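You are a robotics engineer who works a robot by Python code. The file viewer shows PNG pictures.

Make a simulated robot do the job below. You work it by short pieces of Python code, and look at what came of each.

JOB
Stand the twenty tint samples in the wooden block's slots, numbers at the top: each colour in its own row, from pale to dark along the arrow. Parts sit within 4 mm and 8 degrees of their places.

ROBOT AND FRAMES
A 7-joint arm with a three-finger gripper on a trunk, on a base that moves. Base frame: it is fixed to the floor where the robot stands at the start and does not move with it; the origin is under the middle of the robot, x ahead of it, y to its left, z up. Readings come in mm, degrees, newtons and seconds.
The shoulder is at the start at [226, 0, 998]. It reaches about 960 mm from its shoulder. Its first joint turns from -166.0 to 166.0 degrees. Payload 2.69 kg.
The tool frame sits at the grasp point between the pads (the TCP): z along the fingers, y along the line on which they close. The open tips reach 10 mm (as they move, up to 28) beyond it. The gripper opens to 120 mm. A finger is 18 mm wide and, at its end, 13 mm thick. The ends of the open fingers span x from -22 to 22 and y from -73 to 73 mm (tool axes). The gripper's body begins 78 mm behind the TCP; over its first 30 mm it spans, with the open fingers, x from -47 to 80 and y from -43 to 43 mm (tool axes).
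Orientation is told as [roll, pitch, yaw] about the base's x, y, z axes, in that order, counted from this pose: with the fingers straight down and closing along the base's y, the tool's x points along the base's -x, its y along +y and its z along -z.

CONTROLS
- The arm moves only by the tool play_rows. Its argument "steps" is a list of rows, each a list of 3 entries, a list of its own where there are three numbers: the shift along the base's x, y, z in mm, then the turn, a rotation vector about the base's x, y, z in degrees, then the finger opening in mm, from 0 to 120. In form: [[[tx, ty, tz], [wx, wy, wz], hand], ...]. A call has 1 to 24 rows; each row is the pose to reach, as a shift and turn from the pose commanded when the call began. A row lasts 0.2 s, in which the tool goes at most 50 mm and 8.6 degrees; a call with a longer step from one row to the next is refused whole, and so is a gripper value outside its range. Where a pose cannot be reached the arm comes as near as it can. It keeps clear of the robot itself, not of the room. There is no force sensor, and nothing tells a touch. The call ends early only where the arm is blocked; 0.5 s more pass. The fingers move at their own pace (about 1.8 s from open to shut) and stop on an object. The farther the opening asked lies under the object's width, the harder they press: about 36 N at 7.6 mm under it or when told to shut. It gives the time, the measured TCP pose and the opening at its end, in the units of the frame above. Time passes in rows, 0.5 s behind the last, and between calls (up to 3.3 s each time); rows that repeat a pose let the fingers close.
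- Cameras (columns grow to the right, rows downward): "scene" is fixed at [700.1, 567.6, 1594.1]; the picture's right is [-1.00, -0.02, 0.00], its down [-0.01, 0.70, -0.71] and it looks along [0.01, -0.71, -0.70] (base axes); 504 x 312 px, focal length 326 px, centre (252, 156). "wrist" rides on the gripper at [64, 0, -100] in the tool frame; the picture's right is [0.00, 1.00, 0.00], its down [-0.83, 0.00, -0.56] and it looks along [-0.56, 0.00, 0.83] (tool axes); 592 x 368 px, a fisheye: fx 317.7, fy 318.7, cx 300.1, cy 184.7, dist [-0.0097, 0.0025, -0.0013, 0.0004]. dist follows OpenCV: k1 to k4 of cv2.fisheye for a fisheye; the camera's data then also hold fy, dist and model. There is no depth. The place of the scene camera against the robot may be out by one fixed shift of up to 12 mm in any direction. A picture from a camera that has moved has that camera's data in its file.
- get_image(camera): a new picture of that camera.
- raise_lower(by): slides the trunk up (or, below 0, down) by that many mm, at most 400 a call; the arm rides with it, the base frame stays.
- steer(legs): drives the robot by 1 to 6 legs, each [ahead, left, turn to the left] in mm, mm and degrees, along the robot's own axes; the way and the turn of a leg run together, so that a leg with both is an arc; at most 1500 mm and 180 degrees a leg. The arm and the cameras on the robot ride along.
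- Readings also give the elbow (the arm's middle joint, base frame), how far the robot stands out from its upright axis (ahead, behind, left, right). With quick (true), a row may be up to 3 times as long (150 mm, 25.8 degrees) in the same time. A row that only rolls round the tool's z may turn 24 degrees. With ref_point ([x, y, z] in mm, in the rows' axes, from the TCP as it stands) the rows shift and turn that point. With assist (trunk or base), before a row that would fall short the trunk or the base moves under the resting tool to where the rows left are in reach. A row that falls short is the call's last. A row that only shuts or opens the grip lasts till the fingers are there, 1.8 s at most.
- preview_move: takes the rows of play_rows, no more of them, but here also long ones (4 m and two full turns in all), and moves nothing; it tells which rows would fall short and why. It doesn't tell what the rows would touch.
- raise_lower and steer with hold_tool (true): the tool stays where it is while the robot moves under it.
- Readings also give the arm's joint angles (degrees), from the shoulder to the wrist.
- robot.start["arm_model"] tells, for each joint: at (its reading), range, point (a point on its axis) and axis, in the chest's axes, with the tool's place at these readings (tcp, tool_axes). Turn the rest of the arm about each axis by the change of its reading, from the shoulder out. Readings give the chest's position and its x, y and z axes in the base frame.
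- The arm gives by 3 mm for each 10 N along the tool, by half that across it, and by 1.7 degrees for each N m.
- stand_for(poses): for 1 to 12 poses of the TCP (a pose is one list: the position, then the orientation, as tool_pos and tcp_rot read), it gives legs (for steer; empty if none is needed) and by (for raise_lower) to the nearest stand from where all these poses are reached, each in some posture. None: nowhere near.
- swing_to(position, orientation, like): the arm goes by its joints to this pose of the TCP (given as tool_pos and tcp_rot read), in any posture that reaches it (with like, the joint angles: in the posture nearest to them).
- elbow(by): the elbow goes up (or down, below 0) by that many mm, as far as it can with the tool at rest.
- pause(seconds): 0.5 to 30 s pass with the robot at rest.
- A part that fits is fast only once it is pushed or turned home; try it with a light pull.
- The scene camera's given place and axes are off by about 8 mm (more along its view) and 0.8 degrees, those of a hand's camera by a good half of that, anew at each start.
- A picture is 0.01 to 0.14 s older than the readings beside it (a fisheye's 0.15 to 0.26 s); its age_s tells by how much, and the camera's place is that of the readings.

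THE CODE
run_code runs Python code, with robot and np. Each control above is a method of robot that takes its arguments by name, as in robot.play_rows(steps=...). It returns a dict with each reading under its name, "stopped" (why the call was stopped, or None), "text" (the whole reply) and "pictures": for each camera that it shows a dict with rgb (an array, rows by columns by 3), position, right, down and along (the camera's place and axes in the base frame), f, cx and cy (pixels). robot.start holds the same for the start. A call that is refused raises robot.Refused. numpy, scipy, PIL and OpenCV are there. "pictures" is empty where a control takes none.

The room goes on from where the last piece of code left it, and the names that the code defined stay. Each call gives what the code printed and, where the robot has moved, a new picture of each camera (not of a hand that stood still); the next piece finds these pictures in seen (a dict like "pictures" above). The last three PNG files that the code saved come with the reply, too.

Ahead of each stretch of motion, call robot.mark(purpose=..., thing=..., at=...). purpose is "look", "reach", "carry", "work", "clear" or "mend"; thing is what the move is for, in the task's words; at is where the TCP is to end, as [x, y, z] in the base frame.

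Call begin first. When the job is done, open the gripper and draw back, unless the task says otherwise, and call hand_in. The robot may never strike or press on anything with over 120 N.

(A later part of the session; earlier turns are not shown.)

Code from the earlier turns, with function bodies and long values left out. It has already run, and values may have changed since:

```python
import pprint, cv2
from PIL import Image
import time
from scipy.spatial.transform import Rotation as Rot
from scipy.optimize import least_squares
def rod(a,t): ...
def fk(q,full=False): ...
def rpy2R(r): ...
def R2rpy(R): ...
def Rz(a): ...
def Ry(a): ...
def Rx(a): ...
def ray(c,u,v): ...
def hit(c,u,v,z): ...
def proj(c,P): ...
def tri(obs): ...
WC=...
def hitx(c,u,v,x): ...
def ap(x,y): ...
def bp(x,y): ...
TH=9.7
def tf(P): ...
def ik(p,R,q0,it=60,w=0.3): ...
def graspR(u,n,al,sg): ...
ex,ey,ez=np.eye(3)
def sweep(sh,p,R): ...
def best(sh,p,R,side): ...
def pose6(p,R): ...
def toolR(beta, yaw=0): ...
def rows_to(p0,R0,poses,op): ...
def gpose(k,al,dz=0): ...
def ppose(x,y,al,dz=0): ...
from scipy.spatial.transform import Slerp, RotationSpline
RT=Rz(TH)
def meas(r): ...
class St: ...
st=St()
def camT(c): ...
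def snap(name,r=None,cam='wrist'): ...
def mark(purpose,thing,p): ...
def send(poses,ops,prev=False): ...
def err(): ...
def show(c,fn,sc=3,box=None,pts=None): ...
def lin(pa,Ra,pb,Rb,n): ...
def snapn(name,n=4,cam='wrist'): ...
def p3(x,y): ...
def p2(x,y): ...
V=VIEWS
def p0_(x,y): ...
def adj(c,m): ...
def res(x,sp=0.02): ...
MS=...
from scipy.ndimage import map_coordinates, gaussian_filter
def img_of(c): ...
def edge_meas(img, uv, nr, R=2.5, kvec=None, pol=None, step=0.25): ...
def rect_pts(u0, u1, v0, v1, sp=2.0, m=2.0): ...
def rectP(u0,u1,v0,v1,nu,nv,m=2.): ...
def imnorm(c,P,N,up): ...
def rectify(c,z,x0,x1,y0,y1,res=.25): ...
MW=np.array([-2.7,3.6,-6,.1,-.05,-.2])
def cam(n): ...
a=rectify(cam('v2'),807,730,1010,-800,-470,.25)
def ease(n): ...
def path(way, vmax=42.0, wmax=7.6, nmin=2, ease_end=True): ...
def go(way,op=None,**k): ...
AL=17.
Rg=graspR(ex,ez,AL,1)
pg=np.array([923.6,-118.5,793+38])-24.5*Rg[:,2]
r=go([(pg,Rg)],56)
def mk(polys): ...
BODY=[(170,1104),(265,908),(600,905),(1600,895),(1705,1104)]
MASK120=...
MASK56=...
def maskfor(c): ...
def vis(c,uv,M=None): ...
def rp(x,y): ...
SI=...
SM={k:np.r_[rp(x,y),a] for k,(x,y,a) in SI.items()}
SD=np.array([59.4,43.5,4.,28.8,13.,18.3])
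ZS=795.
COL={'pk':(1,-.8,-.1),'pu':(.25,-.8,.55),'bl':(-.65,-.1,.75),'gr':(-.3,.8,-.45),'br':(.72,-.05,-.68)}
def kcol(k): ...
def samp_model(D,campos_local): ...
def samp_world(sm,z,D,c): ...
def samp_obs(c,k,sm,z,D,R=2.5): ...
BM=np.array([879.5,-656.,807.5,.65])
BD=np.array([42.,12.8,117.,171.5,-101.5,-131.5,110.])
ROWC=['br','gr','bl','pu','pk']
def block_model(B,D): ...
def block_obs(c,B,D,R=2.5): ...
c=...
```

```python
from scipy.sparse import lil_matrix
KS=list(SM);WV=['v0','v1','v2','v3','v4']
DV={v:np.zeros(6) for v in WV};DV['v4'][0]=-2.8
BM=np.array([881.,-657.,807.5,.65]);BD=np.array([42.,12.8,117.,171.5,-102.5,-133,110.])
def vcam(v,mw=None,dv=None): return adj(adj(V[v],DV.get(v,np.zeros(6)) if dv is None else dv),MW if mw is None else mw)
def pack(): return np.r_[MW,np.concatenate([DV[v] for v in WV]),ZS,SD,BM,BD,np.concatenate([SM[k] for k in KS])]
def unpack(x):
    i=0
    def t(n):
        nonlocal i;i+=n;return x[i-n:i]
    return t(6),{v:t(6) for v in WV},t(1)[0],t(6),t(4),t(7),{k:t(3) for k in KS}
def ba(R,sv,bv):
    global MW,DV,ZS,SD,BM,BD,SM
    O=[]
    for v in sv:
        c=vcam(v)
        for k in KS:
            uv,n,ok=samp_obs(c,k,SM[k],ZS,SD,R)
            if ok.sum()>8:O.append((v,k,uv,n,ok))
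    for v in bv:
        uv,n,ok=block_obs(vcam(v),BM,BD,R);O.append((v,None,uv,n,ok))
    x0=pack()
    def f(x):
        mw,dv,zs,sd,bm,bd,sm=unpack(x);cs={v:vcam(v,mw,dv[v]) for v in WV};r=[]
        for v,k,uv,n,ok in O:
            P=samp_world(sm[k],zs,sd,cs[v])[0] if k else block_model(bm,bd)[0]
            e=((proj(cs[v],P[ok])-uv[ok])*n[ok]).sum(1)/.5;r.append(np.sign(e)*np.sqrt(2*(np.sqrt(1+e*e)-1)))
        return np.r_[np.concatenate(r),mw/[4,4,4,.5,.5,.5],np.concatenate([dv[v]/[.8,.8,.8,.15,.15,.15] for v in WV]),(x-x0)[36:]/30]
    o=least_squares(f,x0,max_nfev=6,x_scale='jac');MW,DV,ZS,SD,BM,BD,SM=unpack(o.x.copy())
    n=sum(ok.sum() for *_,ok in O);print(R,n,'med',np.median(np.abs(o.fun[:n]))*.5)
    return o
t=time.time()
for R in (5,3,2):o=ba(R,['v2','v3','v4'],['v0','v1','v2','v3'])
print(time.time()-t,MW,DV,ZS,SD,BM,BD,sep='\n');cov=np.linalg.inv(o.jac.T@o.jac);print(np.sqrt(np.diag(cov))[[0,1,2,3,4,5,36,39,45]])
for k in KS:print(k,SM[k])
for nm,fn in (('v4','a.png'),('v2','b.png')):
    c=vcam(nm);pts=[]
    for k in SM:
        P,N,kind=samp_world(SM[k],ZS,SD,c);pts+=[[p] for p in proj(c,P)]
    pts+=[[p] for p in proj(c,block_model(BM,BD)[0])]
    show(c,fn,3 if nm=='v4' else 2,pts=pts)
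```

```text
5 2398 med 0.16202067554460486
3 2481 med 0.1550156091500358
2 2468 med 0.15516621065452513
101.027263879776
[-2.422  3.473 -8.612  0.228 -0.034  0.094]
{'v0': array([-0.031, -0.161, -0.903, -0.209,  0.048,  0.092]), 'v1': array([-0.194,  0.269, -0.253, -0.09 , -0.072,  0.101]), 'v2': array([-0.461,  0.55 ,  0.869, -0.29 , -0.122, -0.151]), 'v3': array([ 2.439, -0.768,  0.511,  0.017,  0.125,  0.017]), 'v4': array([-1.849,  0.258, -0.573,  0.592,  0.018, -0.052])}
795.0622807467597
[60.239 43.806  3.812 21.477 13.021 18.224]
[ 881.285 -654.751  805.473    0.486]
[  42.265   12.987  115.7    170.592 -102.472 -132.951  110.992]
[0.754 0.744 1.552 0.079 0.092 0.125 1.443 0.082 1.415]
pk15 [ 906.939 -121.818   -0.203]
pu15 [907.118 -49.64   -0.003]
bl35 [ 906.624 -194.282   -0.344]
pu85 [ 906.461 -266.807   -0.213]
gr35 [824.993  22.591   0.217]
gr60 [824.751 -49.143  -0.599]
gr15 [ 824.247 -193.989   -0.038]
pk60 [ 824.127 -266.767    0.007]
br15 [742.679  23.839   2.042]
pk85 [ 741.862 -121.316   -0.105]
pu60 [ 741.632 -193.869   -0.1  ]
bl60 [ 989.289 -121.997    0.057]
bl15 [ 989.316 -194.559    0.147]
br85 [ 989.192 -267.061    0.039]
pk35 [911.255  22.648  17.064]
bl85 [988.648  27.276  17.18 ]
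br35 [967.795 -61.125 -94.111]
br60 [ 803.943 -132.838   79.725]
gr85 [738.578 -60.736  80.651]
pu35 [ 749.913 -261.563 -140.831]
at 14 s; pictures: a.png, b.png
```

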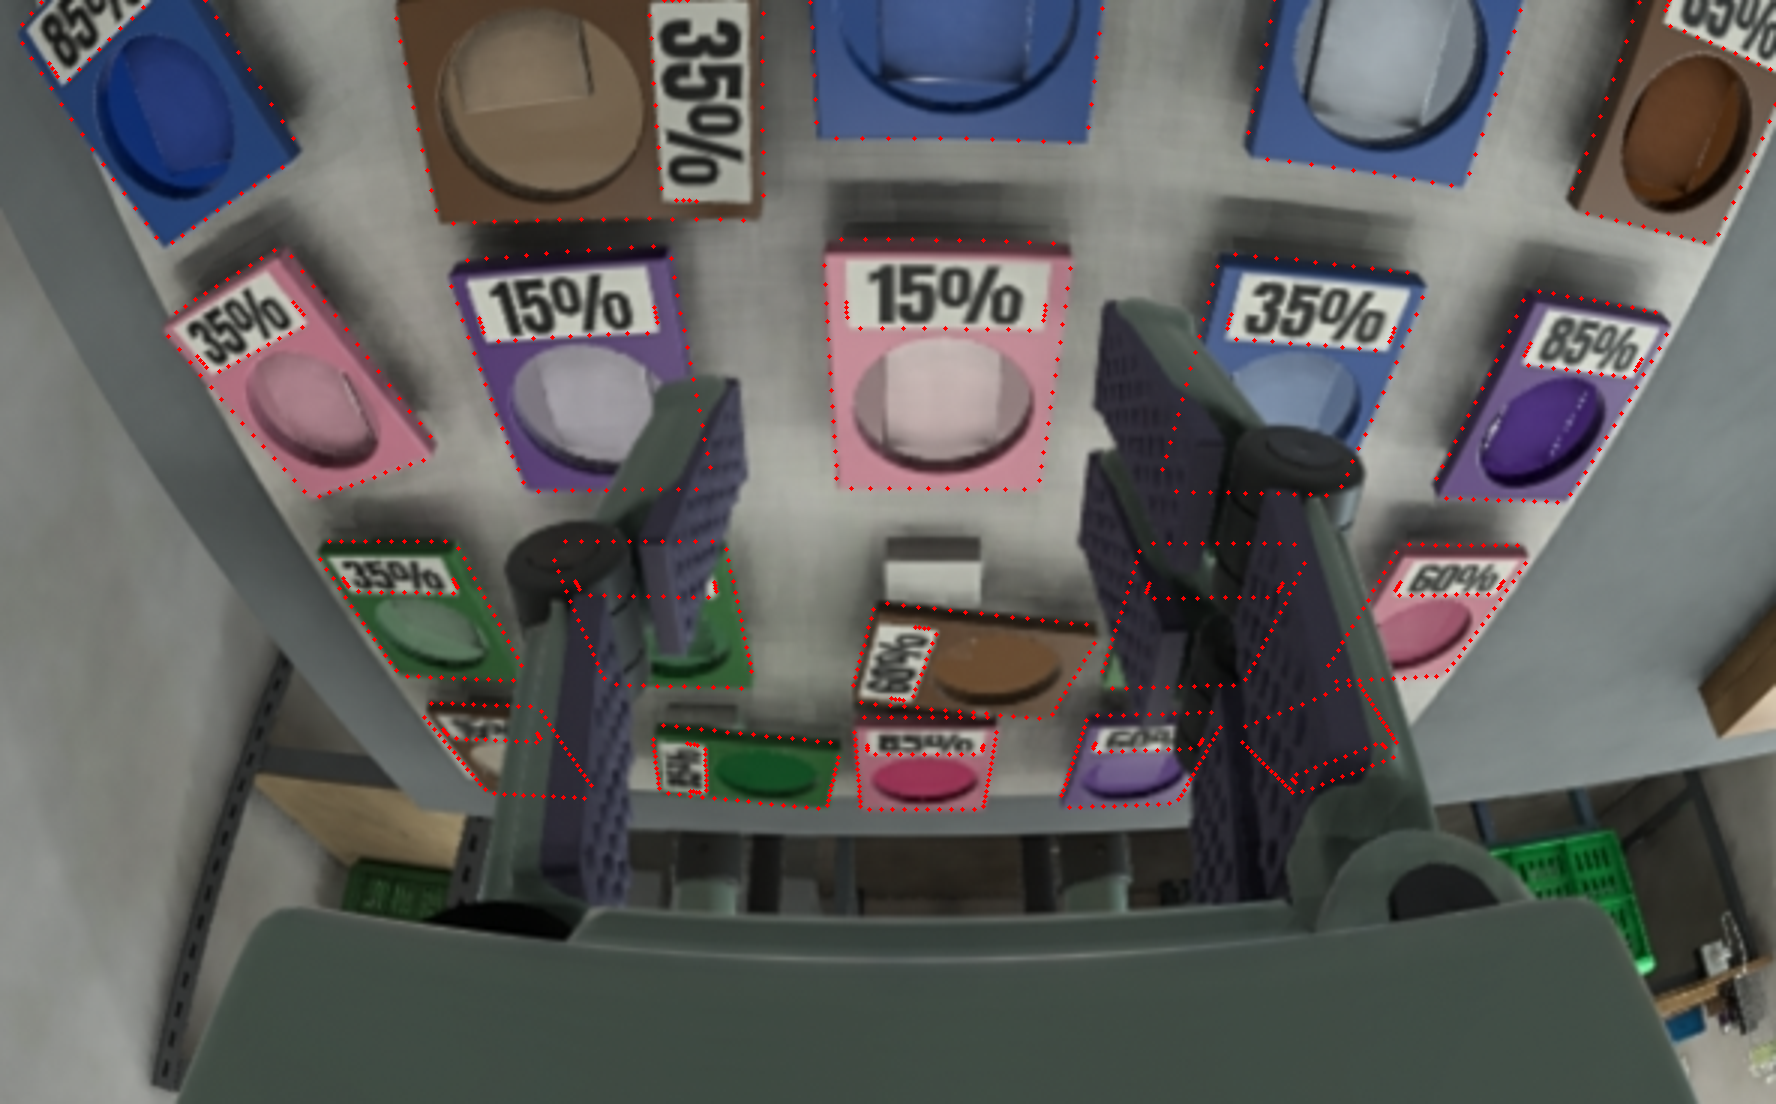

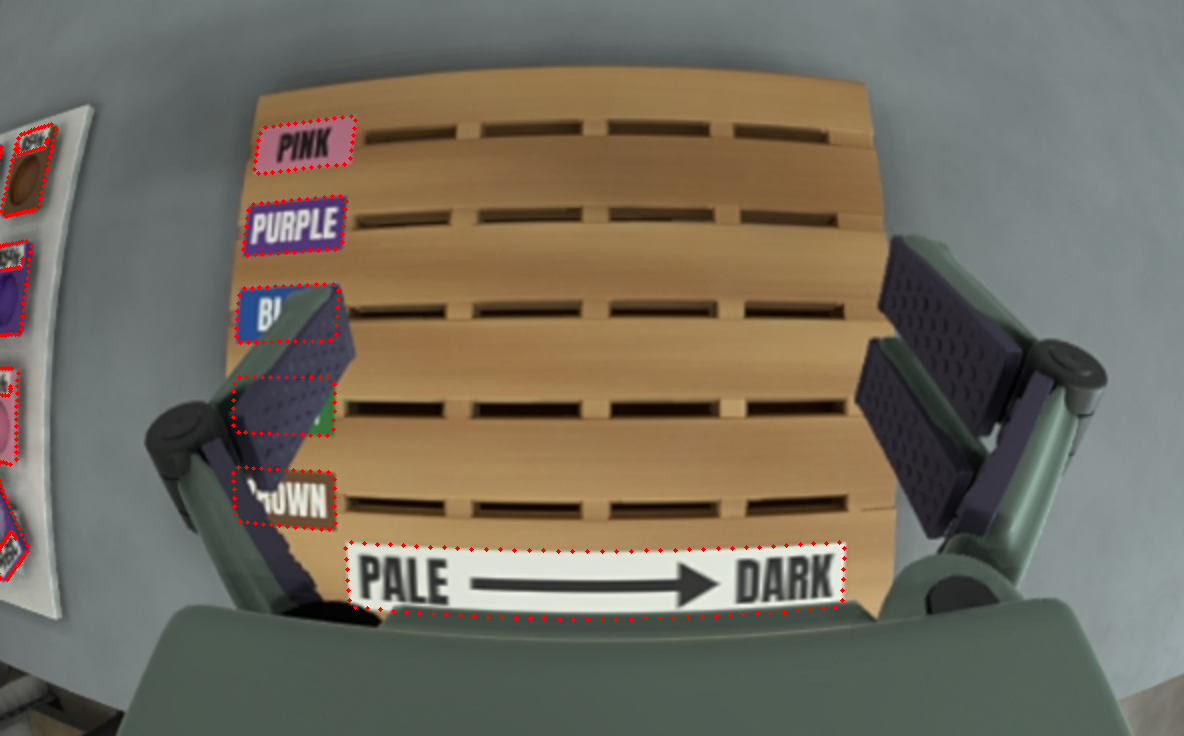

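```python
def gam(c,g=.6):
    d=dict(c);d['rgb']=np.uint8(np.clip(255*(img_of(c)/255)**g*1.15,0,255));return d
A=show(gam(V['v4']),None,10,(190,115,260,225));B=show(gam(V['v4']),None,10,(350,90,430,250))
im=np.zeros((1600,1500,3),np.uint8);im[:1100,:700]=A;im[:,700:]=B;Image.fromarray(im[:1500]).save('a.png')
A=show(gam(V['v2']),None,9,(105,135,185,250));B=show(gam(V['v2']),None,9,(420,110,520,275))
im=np.zeros((1485,1620,3),np.uint8);im[:1035,:720]=A;im[:,720:]=B;Image.fromarray(im).save('b.png')
Rc0=np.stack([WC['right'],WC['down'],WC['along']],1)
def tool_from_cam(c,WCm):
    Rc_=np.stack([c['right'],c['down'],c['along']],1);Rm=np.stack([WCm['right'],WCm['down'],WCm['along']],1)
    R=Rc_@Rm.T;return c['position']-R@WCm['position'],R
WCm=adj(WC,MW);print(WCm['position'])
for v in WV:
    p,R=tool_from_cam(vcam(v),WCm);c=V[v]
    print(v,'vs cmd',p-c['cp'],Rot.from_matrix(R@c['cR'].T).as_rotvec(degrees=True),'vs read',p-c['tp'],Rot.from_matrix(R@c['tR'].T).as_rotvec(degrees=True))
```

```text
[  65.898   -2.422 -109.09 ]
v0 vs cmd [-0.28   0.875 -1.852] [ 0.051 -0.166  0.205] vs read [-0.28   0.875 -1.852] [ 0.051 -0.166  0.205]
v1 vs cmd [ 1.824  0.63  -0.819] [ 0.173 -0.325  0.164] vs read [ 1.718  1.285 -1.619] [ 0.073 -0.132  0.213]
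v2 vs cmd [-0.317  0.257 -0.913] [-0.19  -0.01   0.481] vs read [ 0.612  0.049 -1.113] [-0.112  0.09   0.342]
v3 vs cmd [ 0.388 -3.015 -2.246] [-0.409 -0.303 -0.077] vs read [ 1.533 -2.467 -1.046] [-0.316  0.098  0.159]
v4 vs cmd [ 1.385  2.313 -1.624] [ 0.106 -0.279  0.132] vs read [ 1.103  3.495 -2.395] [ 0.106 -0.679  0.231]
at 14 s; pictures: a.png, b.png
```

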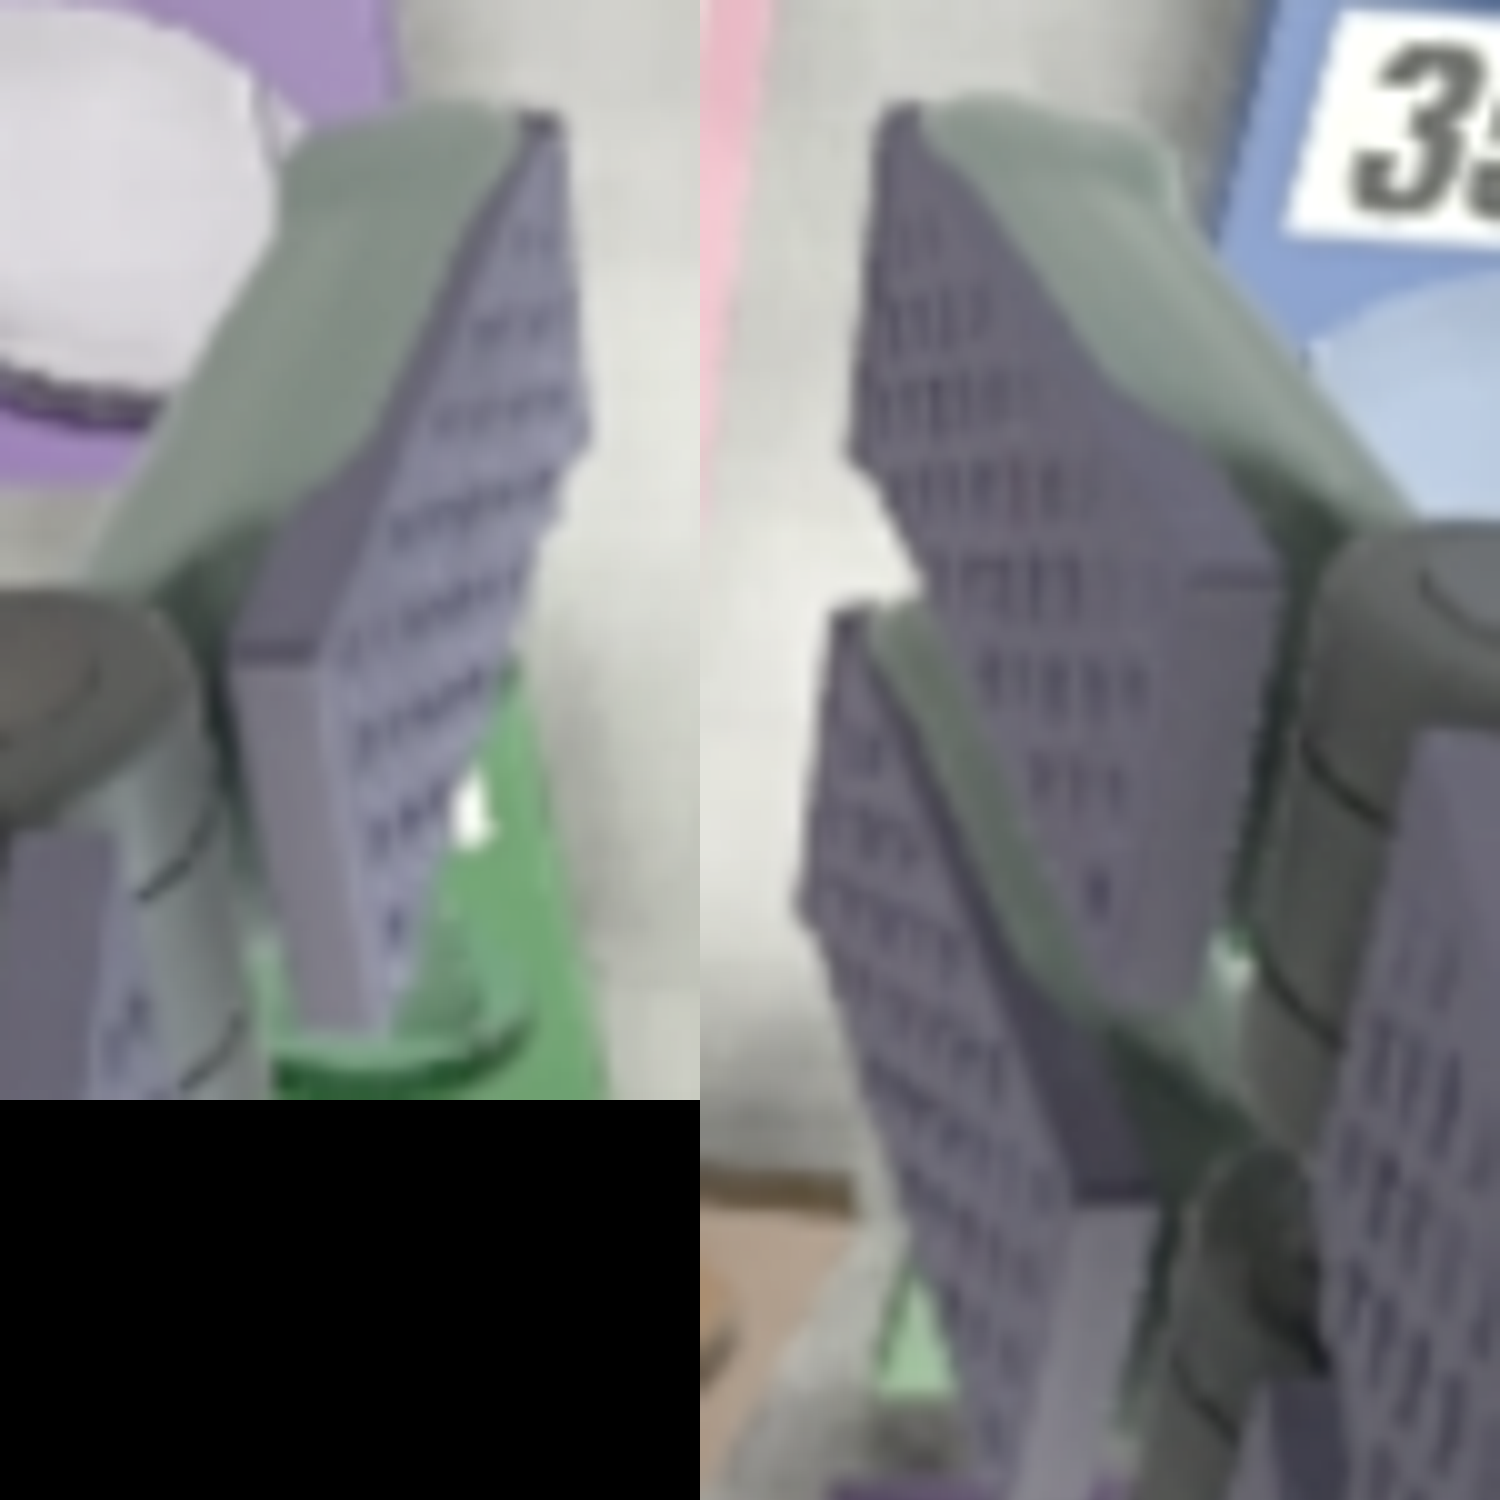

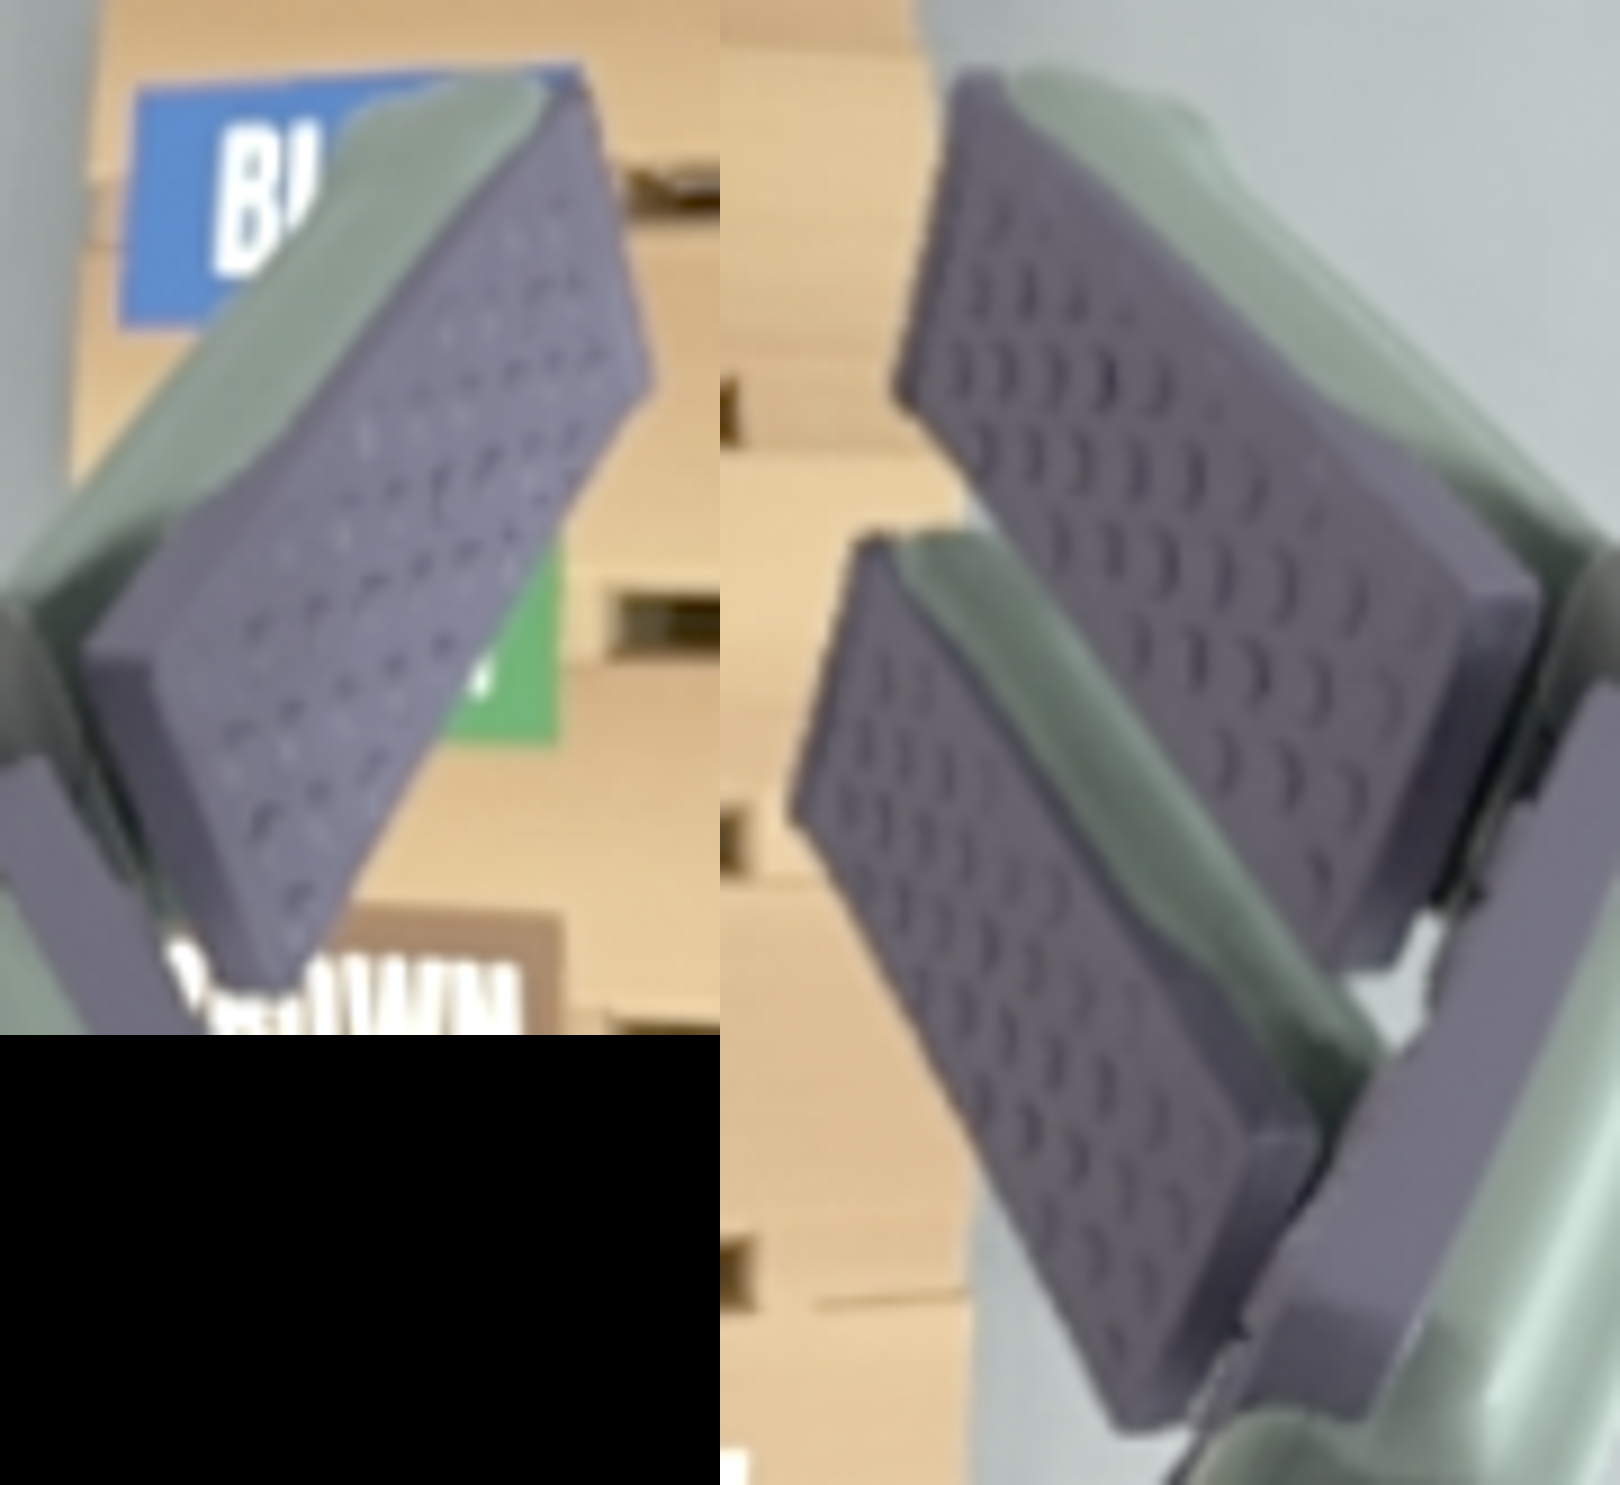

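```python
PO=[]
def addp(op,f,org,sc,xo,L):
    for (e,z),(x,y) in L.items(): PO.append((op,f,e,z,np.array([org[0]+(x-xo)/sc-.5,org[1]+y/sc-.5])))
addp(55.8,0,(190,115),10,0,{(1,0):(566,113),(-1,0):(592,440),(1,1):(322,657),(-1,1):(388,1035)})
addp(55.8,1,(350,90),10,700,{(1,0):(878,105),(-1,0):(845,460),(1,1):(1180,580)})
addp(55.8,-1,(350,90),10,700,{(1,0):(832,610),(-1,0):(795,915),(1,1):(1072,1197)})
addp(120.1,0,(105,135),9,0,{(1,0):(588,78),(-1,0):(655,392),(1,1):(153,657),(-1,1):(283,995)})
addp(120.1,1,(420,110),9,720,{(1,0):(955,72),(-1,0):(890,398),(1,1):(1470,598),(-1,1):(1335,975)})
addp(120.1,-1,(420,110),9,720,{(1,0):(853,540),(-1,0):(786,820),(1,1):(1248,1135),(-1,1):(1122,1440)})
def fpad(x):
    c=adj(WC,x[:6]);hw,xc,Lp,zt,dy,tl=x[6:];r=[]
    for op,f,e,z,uv in PO:
        P=[f*xc+e*hw,(op/2+dy+z*tl)*(1 if f else -1),(10 if op>100 else zt)-z*Lp];r.append((proj(c,P)-uv)/.4)
    return np.r_[np.concatenate(r),x[:3]/10,(x[3:6]-MW[3:])/.3,(hw-9)/.5,(xc-13)/.3,dy/.7,tl/.7]
o=least_squares(fpad,np.r_[np.zeros(6),9,13,40,27,0,0]);print(o.x,np.sqrt(np.diag(np.linalg.inv(o.jac.T@o.jac))),o.fun[:2*len(PO)].std()*.4,adj(WC,o.x[:6])['position'],sep='\n')
MP=o.x[:6].copy()
# riser height from the bare riser next to brown 60%
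c=vcam('v4');A=show(c,'a.png',16,(280,170,345,215))
a=rectify(vcam('v3'),791,800,860,-150,-95,.08);b=rectify(c,791,800,860,-150,-95,.08);Image.fromarray(np.hstack([a,b])).save('b.png')
```

```text
[-2.335  2.924 -8.997  0.075 -0.07  -0.118  8.676 12.867 45.971 26.823 -0.076  1.614]
[0.267 0.403 0.395 0.157 0.108 0.039 0.045 0.06  0.282 0.171 0.149 0.118]
0.473506478493557
[  66.568   -2.335 -109.105]
at 14 s; pictures: a.png, b.png
```

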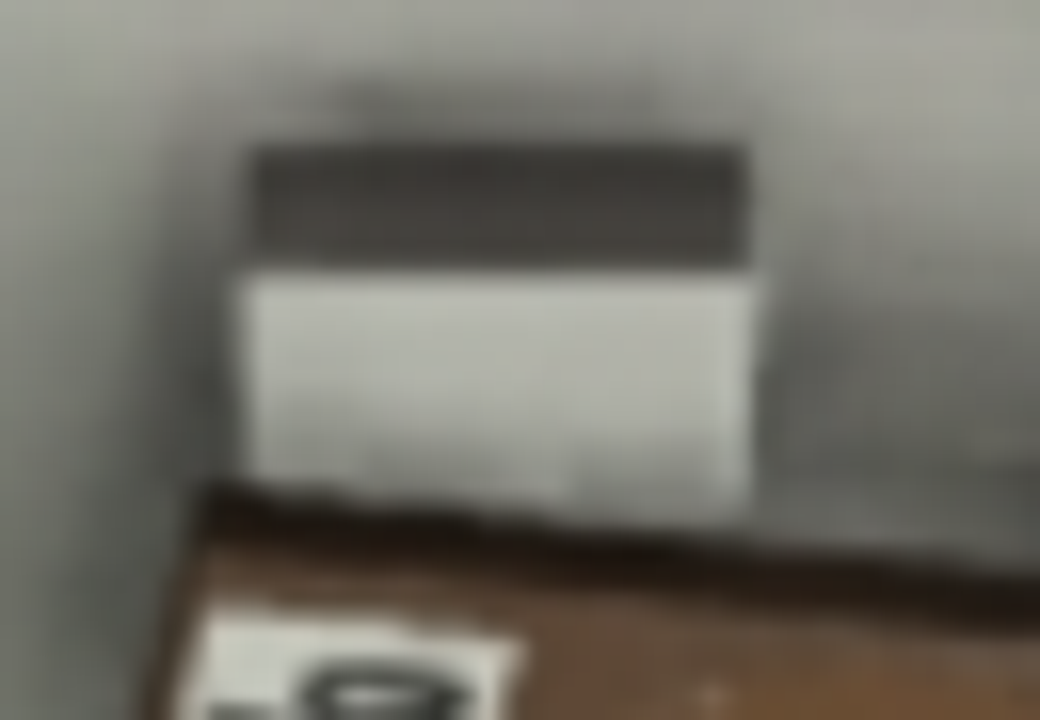

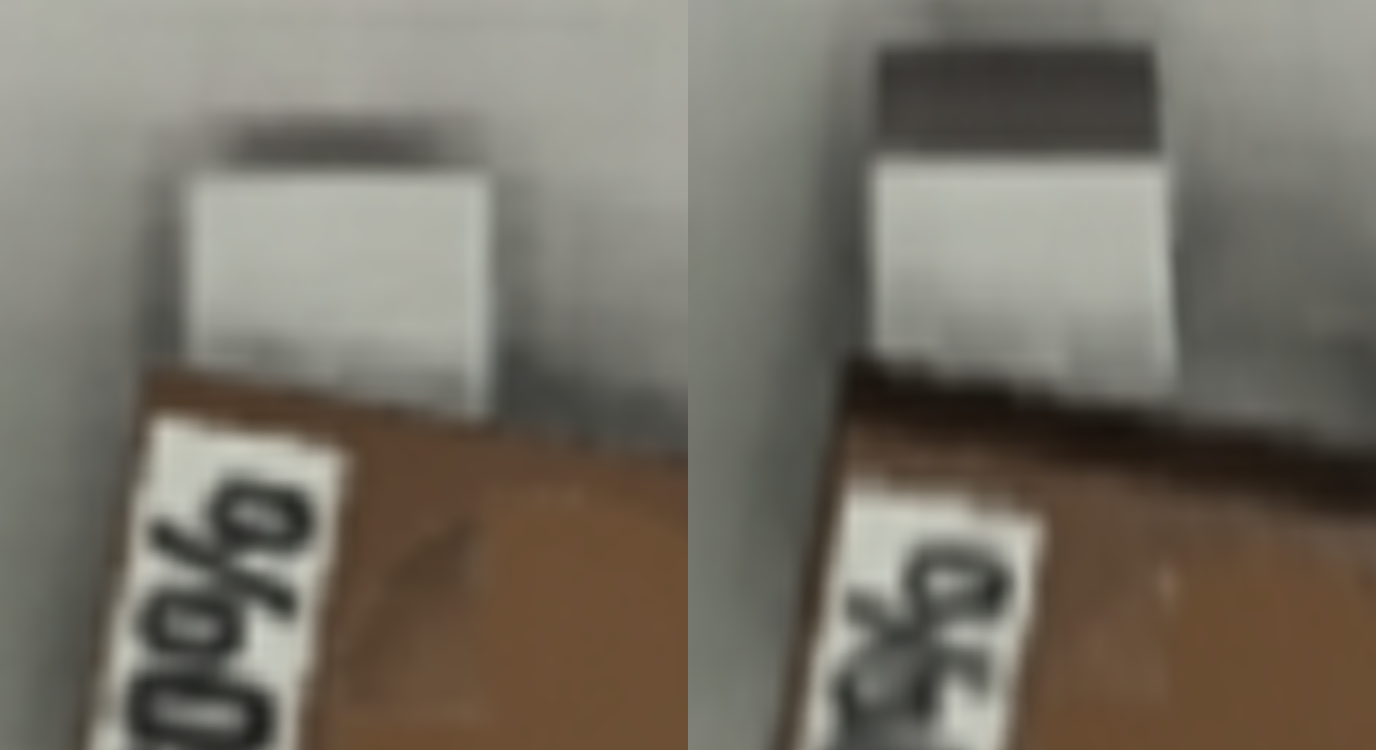

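```python
c=vcam('v4');Pt=hit(c,280+500/16-.5,170+274/16-.5,791.2);Pb_=hitx(c,280+500/16-.5,170+146/16-.5,Pt[0]);print(Pt,Pb_)
def gam2(c,g=.35):
    d=dict(c);d['rgb']=np.uint8(np.clip(255*(img_of(c)/170)**g,0,255));return d
def bw(P): return np.asarray(P)@Rz(BM[3]).T+BM[:3]
c=gam2(vcam('v2'));rows=[]
for i in range(4,-1,-1):
    x=BM[0]+(i-2)*BD[0];rows.append(rectify(c,BM[2],x-8,x+8,BM[1]-120,BM[1]+120,.15))
Image.fromarray(np.vstack(rows)).save('a.png')
c=gam2(vcam('v1'));rows=[]
for i in range(4,-1,-1):
    x=BM[0]+(i-2)*BD[0];rows.append(rectify(c,BM[2],x-8,x+8,BM[1]-120,BM[1]+120,.15))
Image.fromarray(np.vstack(rows)).save('b.png');print(vcam('v2')['position'],vcam('v1')['position'])
```

```text
[ 847.555 -121.478  791.2  ] [ 847.555 -121.636  783.507]
[ 834.404 -657.03  1070.61 ] [ 793.655 -645.152 1086.513]
at 14 s; pictures: a.png, b.png
```

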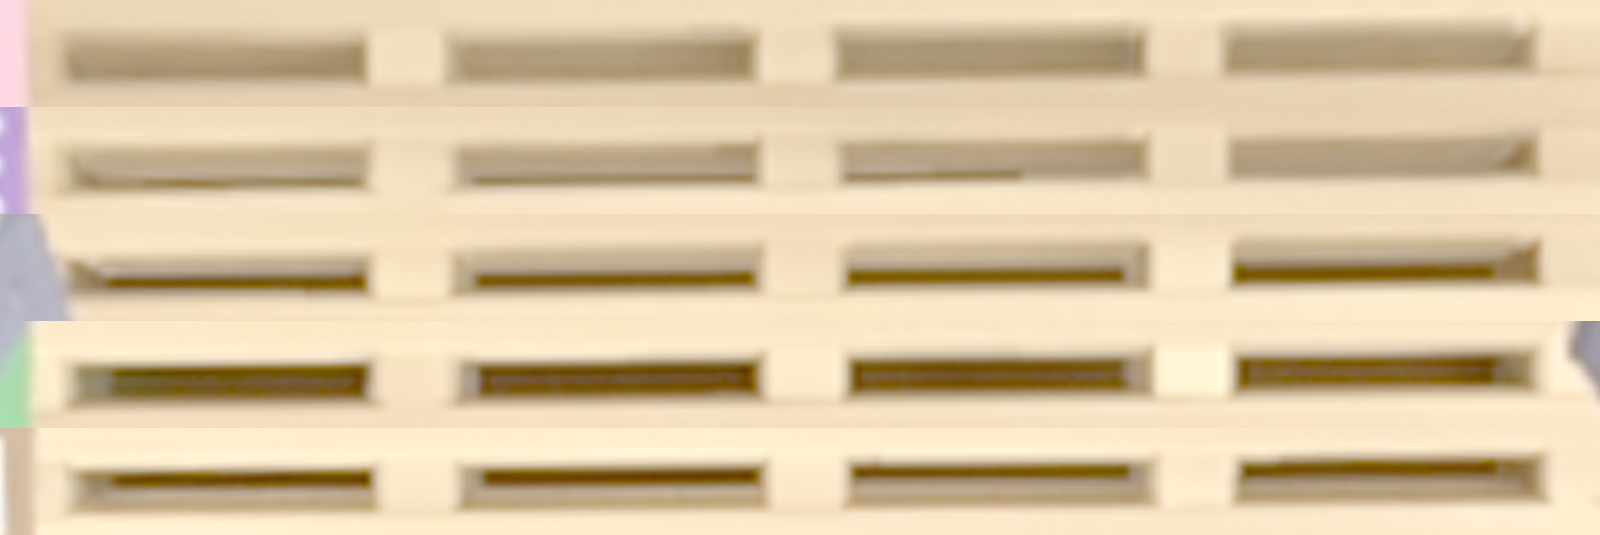

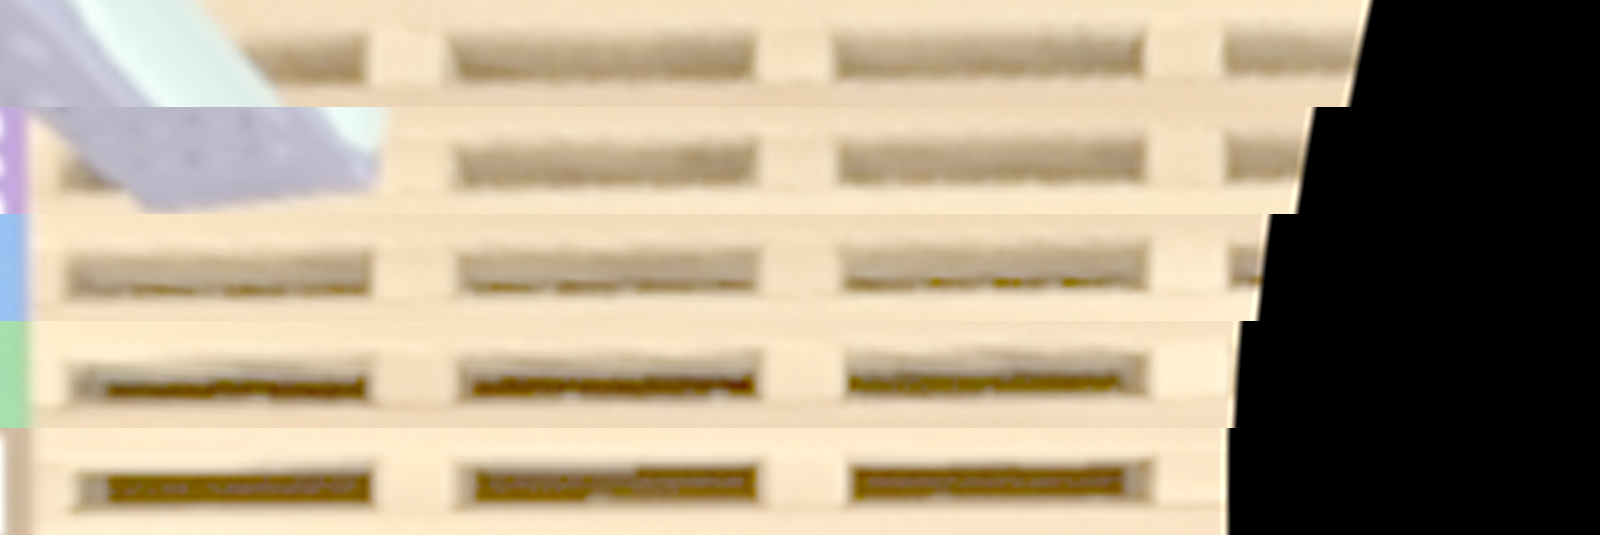

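```python
SC=1.005
MW=(MW+MP)/2;WCm=adj(WC,MW)
c0=SM['pk15'][:2].copy()
SM0={k:v.copy() for k,v in SM.items()}
for k in SM: SM[k]=np.r_[c0+(SM0[k][:2]-c0)/SC,SM0[k][2]]
SD=np.array([59.9,43.6,3.8,26.,12.95,18.13]);BD=BD/SC;ZS=795.5;BM[2]+=.8
def camat(c,p,R):
    d=dict(c);d['position']=p+R@WCm['position']
    for k in ('right','down','along'): d[k]=R@WCm[k]
    return d
def mv(p,R,x): return p+x[:3],Rot.from_rotvec(x[3:6],degrees=True).as_matrix()@R
def gn(f,x,it=5,h=1e-3):
    for _ in range(it):
        r,n=f(x);J=np.stack([(f(x+h*e)[0]-r)/h for e in np.eye(len(x))],1)
        w=np.ones(len(r));w[:n]=1/(1+(r[:n]/1.2)**2)
        H=J.T@(J*w[:,None]);x=x-np.linalg.solve(H,J.T@(w*r))
    r,n=f(x);return x,np.median(np.abs(r[:n]))*.5,np.sqrt(np.diag(np.linalg.inv(H)))
ON=set(SM)
def loc_tray(c,x0=None,Rs=(7,4,2,2),M=None,skip=()):
    x=np.zeros(6) if x0 is None else np.array(x0,float)
    if M is not None:c['M']=M
    for R in Rs:
        cc=camat(c,*mv(c['cp'],c['cR'],x));P=[];U=[];N=[]
        for k in ON-set(skip):
            Pk=samp_world(SM[k],ZS,SD,cc)[0]
            if vis(cc,proj(cc,Pk)).sum()<8: continue
            uv,n,ok=samp_obs(cc,k,SM[k],ZS,SD,R);P.append(Pk[ok]);U.append(uv[ok]);N.append(n[ok])
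        P,U,N=map(np.vstack,(P,U,N));sc=max(.5,R/4)
        def f(x):
            e=((proj(camat(c,*mv(c['cp'],c['cR'],x)),P)-U)*N).sum(1)/sc
            return np.r_[e,x[:3]/3,x[3:]/.3],len(e)
        x,med,sd=gn(f,x)
    c['x']=x;return x,med,len(P),sd
def maskfor(c): return c['M'] if 'M' in c else (MASK120 if c['op']>100 else MASK56)
t=time.time()
for v in ('v3','v4'):print(loc_tray(V[v]))
print(time.time()-t)
ZT=ZS-11.7
def gpose2(k,c=12.,al=AL,clr=.8,dv=0.):
    sm=SM[k];u=Rz(sm[2])@ex;R=graspR(u,ez,al,1);a=np.radians(al)
    h=ZT+clr+22*np.sin(a)+27.8*np.cos(a);s_=(h-(ZS-2))/np.cos(a)
    return np.r_[sm[:2],ZS-2]+u*(30-c)+np.cross(ez,u)*dv-s_*R[:,2],R
def uncor(p,R,x): return p-x[:3],Rot.from_rotvec(-x[3:6],degrees=True).as_matrix()@R
print(gpose2('pk15')[0],st.p)
```

```text
(array([ 0.644, -3.044, -3.437, -0.4  , -0.336, -0.177]), np.float64(0.18217871714729167), 962, array([0.163, 0.138, 0.073, 0.04 , 0.05 , 0.012]))
(array([ 0.58 ,  2.264, -1.907,  0.011, -0.366,  0.084]), np.float64(0.17623644884064432), 758, array([0.036, 0.041, 0.038, 0.016, 0.019, 0.013]))
1.2203326225280762
[ 932.312 -121.908  817.617] [ 930.763 -118.5    854.429]
at 14 s; pictures: none, as the robot has not moved
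```

```python
pg,Rg=gpose2('pk15');p,R=uncor(pg+[0,0,1.5],Rg,V['v4']['x'])
r=go([(p,R)],56,vmax=20);print(err());c=snapn('v5',3);print(loc_tray(c,V['v4']['x']))
pt,Rt=mv(c['cp'],c['cR'],c['x']);print('true - goal',pt-pg,Rot.from_matrix(Rt@Rg.T).as_rotvec(degrees=True));show(c,'a.png',3)
```

```text
(array([-0.03, -0.59, -0.02]), array([ 0.01, -0.17,  0.09]))
(array([ 2.278,  4.312, -1.412,  0.121,  0.049,  0.292]), np.float64(0.24547797132222787), 721, array([0.035, 0.029, 0.032, 0.014, 0.017, 0.013]))
true - goal [1.698 2.048 1.995] [0.11  0.416 0.209]
at 15 s; pictures: scene, wrist, a.png
```

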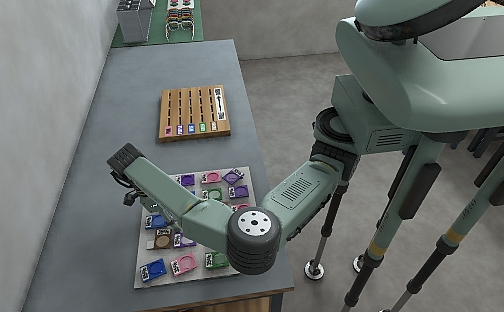

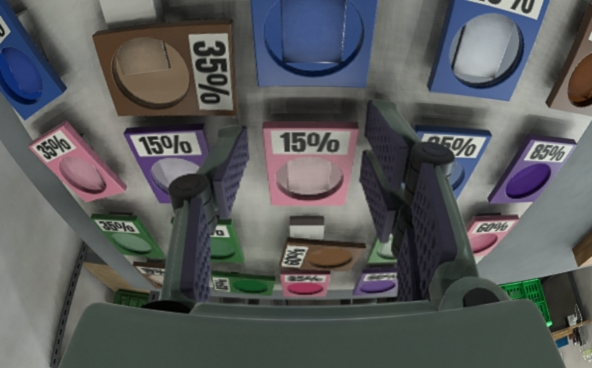

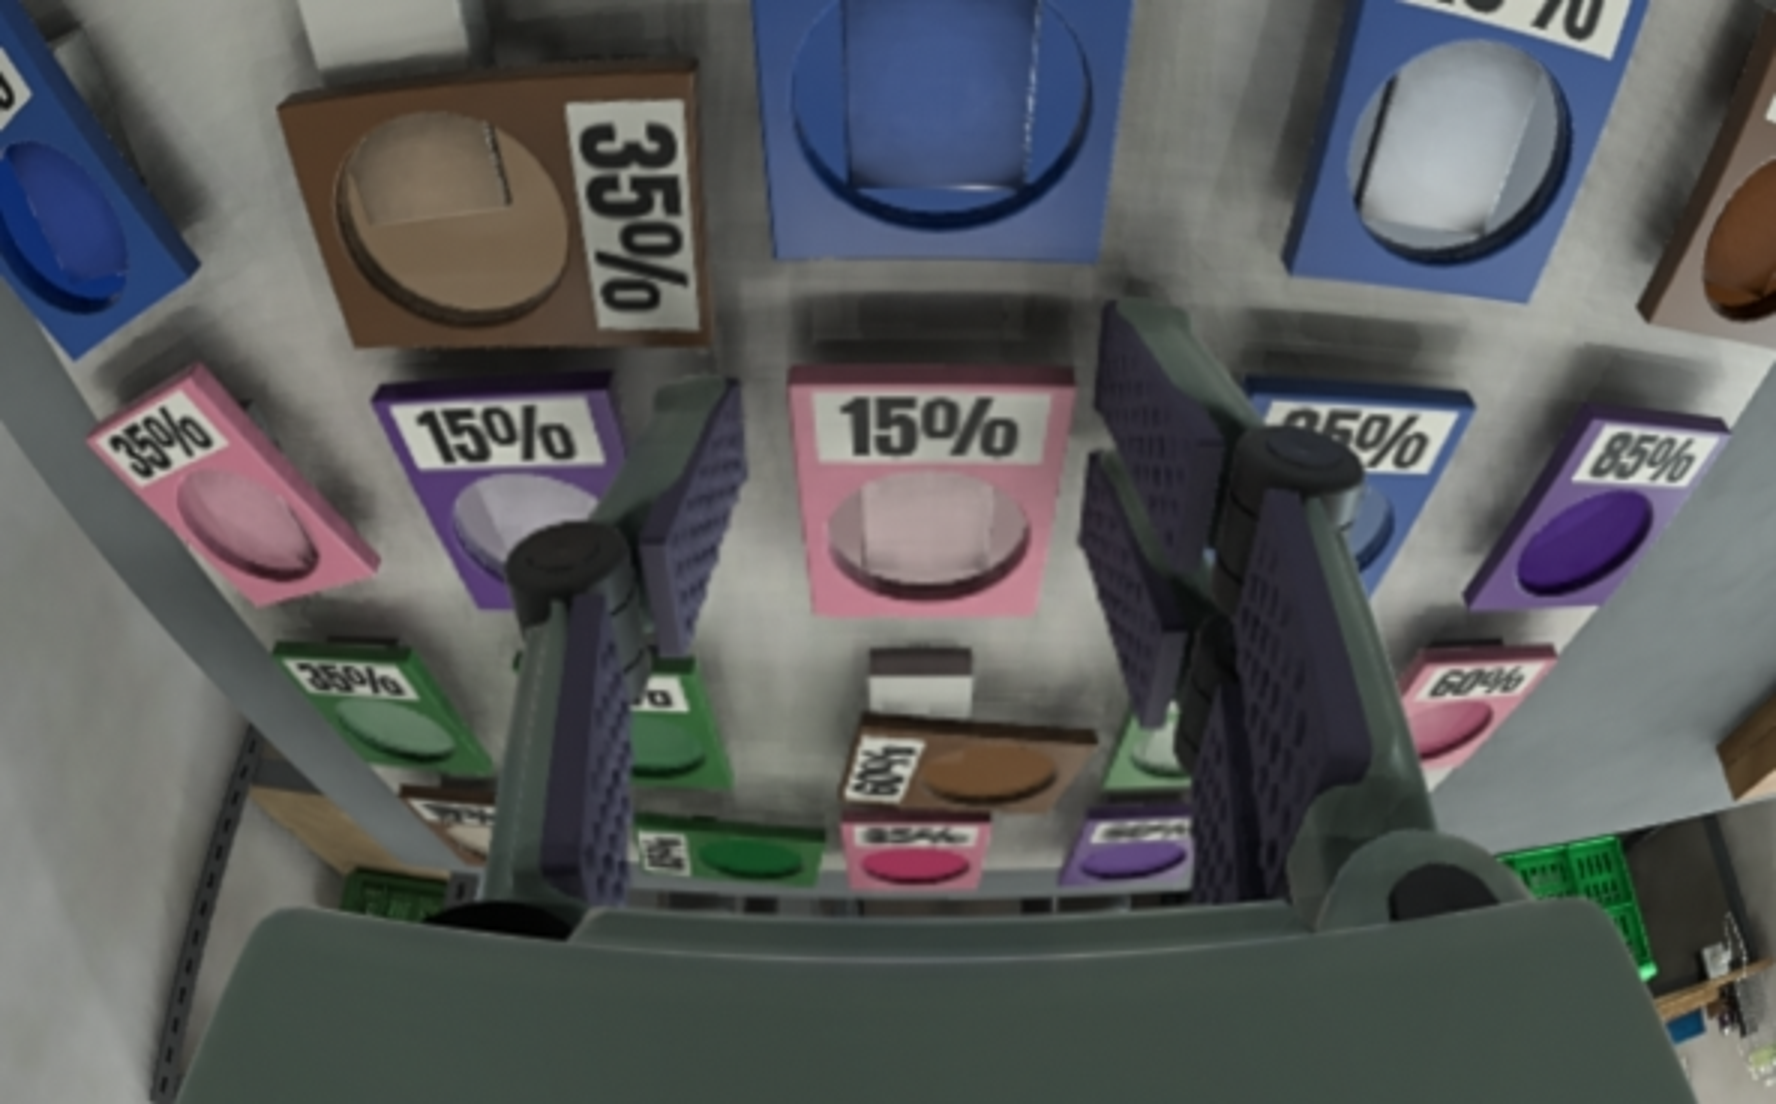

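```python
for i in range(3):
    c=snap('t');print(loc_tray(c,V['v5']['x'],Rs=(2,2))[:2],c['position'],c['age_s'],c['rgb'].mean())
print(V['v5']['position'],V['v5']['sd'],V['v4']['sd'],V['v3']['sd'])
print(st.r['text'])
def fkread(r):
    p,R=fk(np.array(r['joint angles']));C=np.array(r['chest axes']).T
    return RT.T@(np.array(r['chest position'])+C@p),RT.T@C@R
p,R=fkread(st.r);print(p-st.p,Rot.from_matrix(R@st.R.T).as_rotvec(degrees=True))
for v in ('v0','v1','v2','v3','v4','v5'):
    c=V[v];p,R=fk(np.array(c['q']));p=Rz(9.81-TH)@p+RT.T@np.array([403.7,-50,997.5]);print(v,c['q'],p-c['cp'],p-c['tp'])
```

```text
(array([ 2.27 ,  4.313, -1.418,  0.125,  0.039,  0.29 ]), np.float64(0.23962242605627715)) [1021.761 -123.725  896.7  ] 0.233 83.36296146690168
(array([ 2.273,  4.307, -1.419,  0.12 ,  0.056,  0.293]), np.float64(0.24264391957587178)) [1021.761 -123.725  896.7  ] 0.233 88.21264811006658
(array([ 2.267,  4.307, -1.416,  0.124,  0.048,  0.291]), np.float64(0.2523565952957705)) [1021.761 -123.725  896.7  ] 0.233 91.33644854093224
[1021.761 -123.725  896.7  ] 2.822811078883664 5.581470143238907 3.9790831095724593
t: 14.5
tool_pos: [939.4, 34.0, 821.0]
tcp_rot: [0.0, -17.2, -170.5]
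opening: 55.8
joint angles: [-49.7, 100.4, 91.5, 100.8, 66.8, 97.6, -51.0]
elbow: [712.6, 256.8, 1062.4]
joints allow a turn about the tool's z of: [220.0, -130.0]
trunk travel left (down, up): [-575.0, 38.0]
robot x, y, heading: [280.3, -73.8, 9.8]
stands out: [796.0, 306.0, 320.0, 306.0]
chest position: [403.6, -50.1, 996.7]
chest axes: [[0.9854, 0.1704, 0.0], [-0.1704, 0.9854, 0.0], [0.0, 0.0, 1.0]]
[-1.003 -0.411 -0.342] [ 0.085 -0.173  0.228]
v0 [18.7, 109.9, 62.2, 115.6, 59.1, 104.4, 36.8] [-0.057 -0.26  -0.972] [-0.057 -0.26  -0.972]
v1 [8.0, 108.0, 79.0, 89.4, 74.8, 86.0, -10.5] [ 0.237 -0.644  0.011] [ 0.13   0.011 -0.789]
v2 [27.8, 110.5, 94.8, 79.6, 106.0, 99.3, -103.5] [-0.968 -0.454 -1.5  ] [-0.038 -0.662 -1.7  ]
v3 [-66.4, 102.6, 56.3, 139.4, 77.8, 96.0, -76.6] [-1.555 -0.969 -0.882] [-0.411 -0.421  0.318]
v4 [-50.4, 102.7, 88.6, 99.9, 64.0, 100.4, -50.4] [-0.667 -1.081  0.93 ] [-0.95   0.101  0.159]
v5 [-49.7, 100.4, 91.5, 100.8, 66.8, 97.6, -51.0] [-0.901 -0.337  0.458] [-0.867  0.256  0.482]
at 15 s; pictures: none, as the robot has not moved
```

```python
r=robot.pause(seconds=0.5);st.r=r;print(r['t'],err());c=snapn('v6',2);print(loc_tray(c,V['v5']['x'],Rs=(4,2,2))[:2],c['position'],c['age_s'])
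```

```text
15.0 (array([-0.05, -0.69,  0.18]), array([ 0.01, -0.27,  0.09]))
(array([ 2.142,  3.663, -3.077,  0.085, -0.113,  0.302]), np.float64(0.22744996737029466)) [1021.761 -123.725  897.   ] 0.246
at 15 s; pictures: scene, wrist
```

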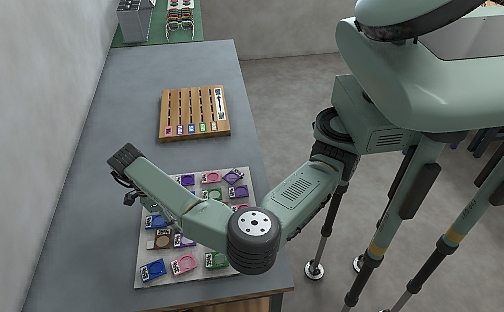

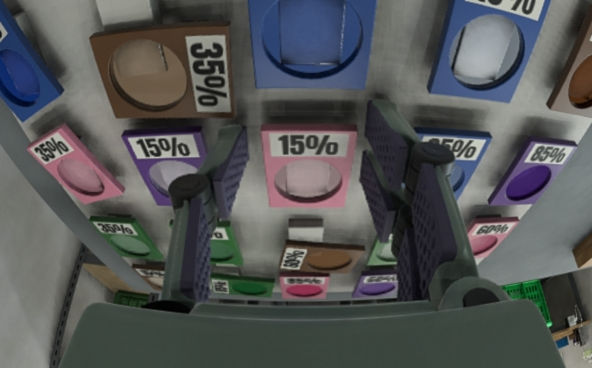

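```python
def shift_tray(c):
    # move the tray model so that this settled view has no offset
    global ZS,ZT
    x=c['x'];pt=c['cp']+x[:3];R=Rz(-x[5])
    for k in SM:
        q=R@(np.r_[SM[k][:2],0]-np.r_[pt[:2],0])+np.r_[c['cp'][:2],0];SM[k]=np.r_[q[:2],SM[k][2]-x[5]]
    ZS-=x[2];ZT=ZS-11.7
shift_tray(V['v6']);x=loc_tray(V['v6'],Rs=(3,2))[0];print(x,ZS)
pg,Rg=gpose2('pk15');p,R=uncor(pg,Rg,x);print(p-st.p)
mark('reach','pink 15% sample',p)
r=send([(p,R),(p,R)],[56,40]);print(r['t'],r['opening'],err());c=snapn('g1',3);show(c,'a.png',6,(210,80,420,260))
```

```text
[ 0.001  0.001 -0.     0.084 -0.111  0.002] 798.5772380620289
[-1.57  -1.391 -0.33 ]
16.3 43.7 (array([-0.28, -0.31,  1.01]), array([-0.01, -0.01,  0.04]))
at 16 s; pictures: scene, wrist, a.png
```

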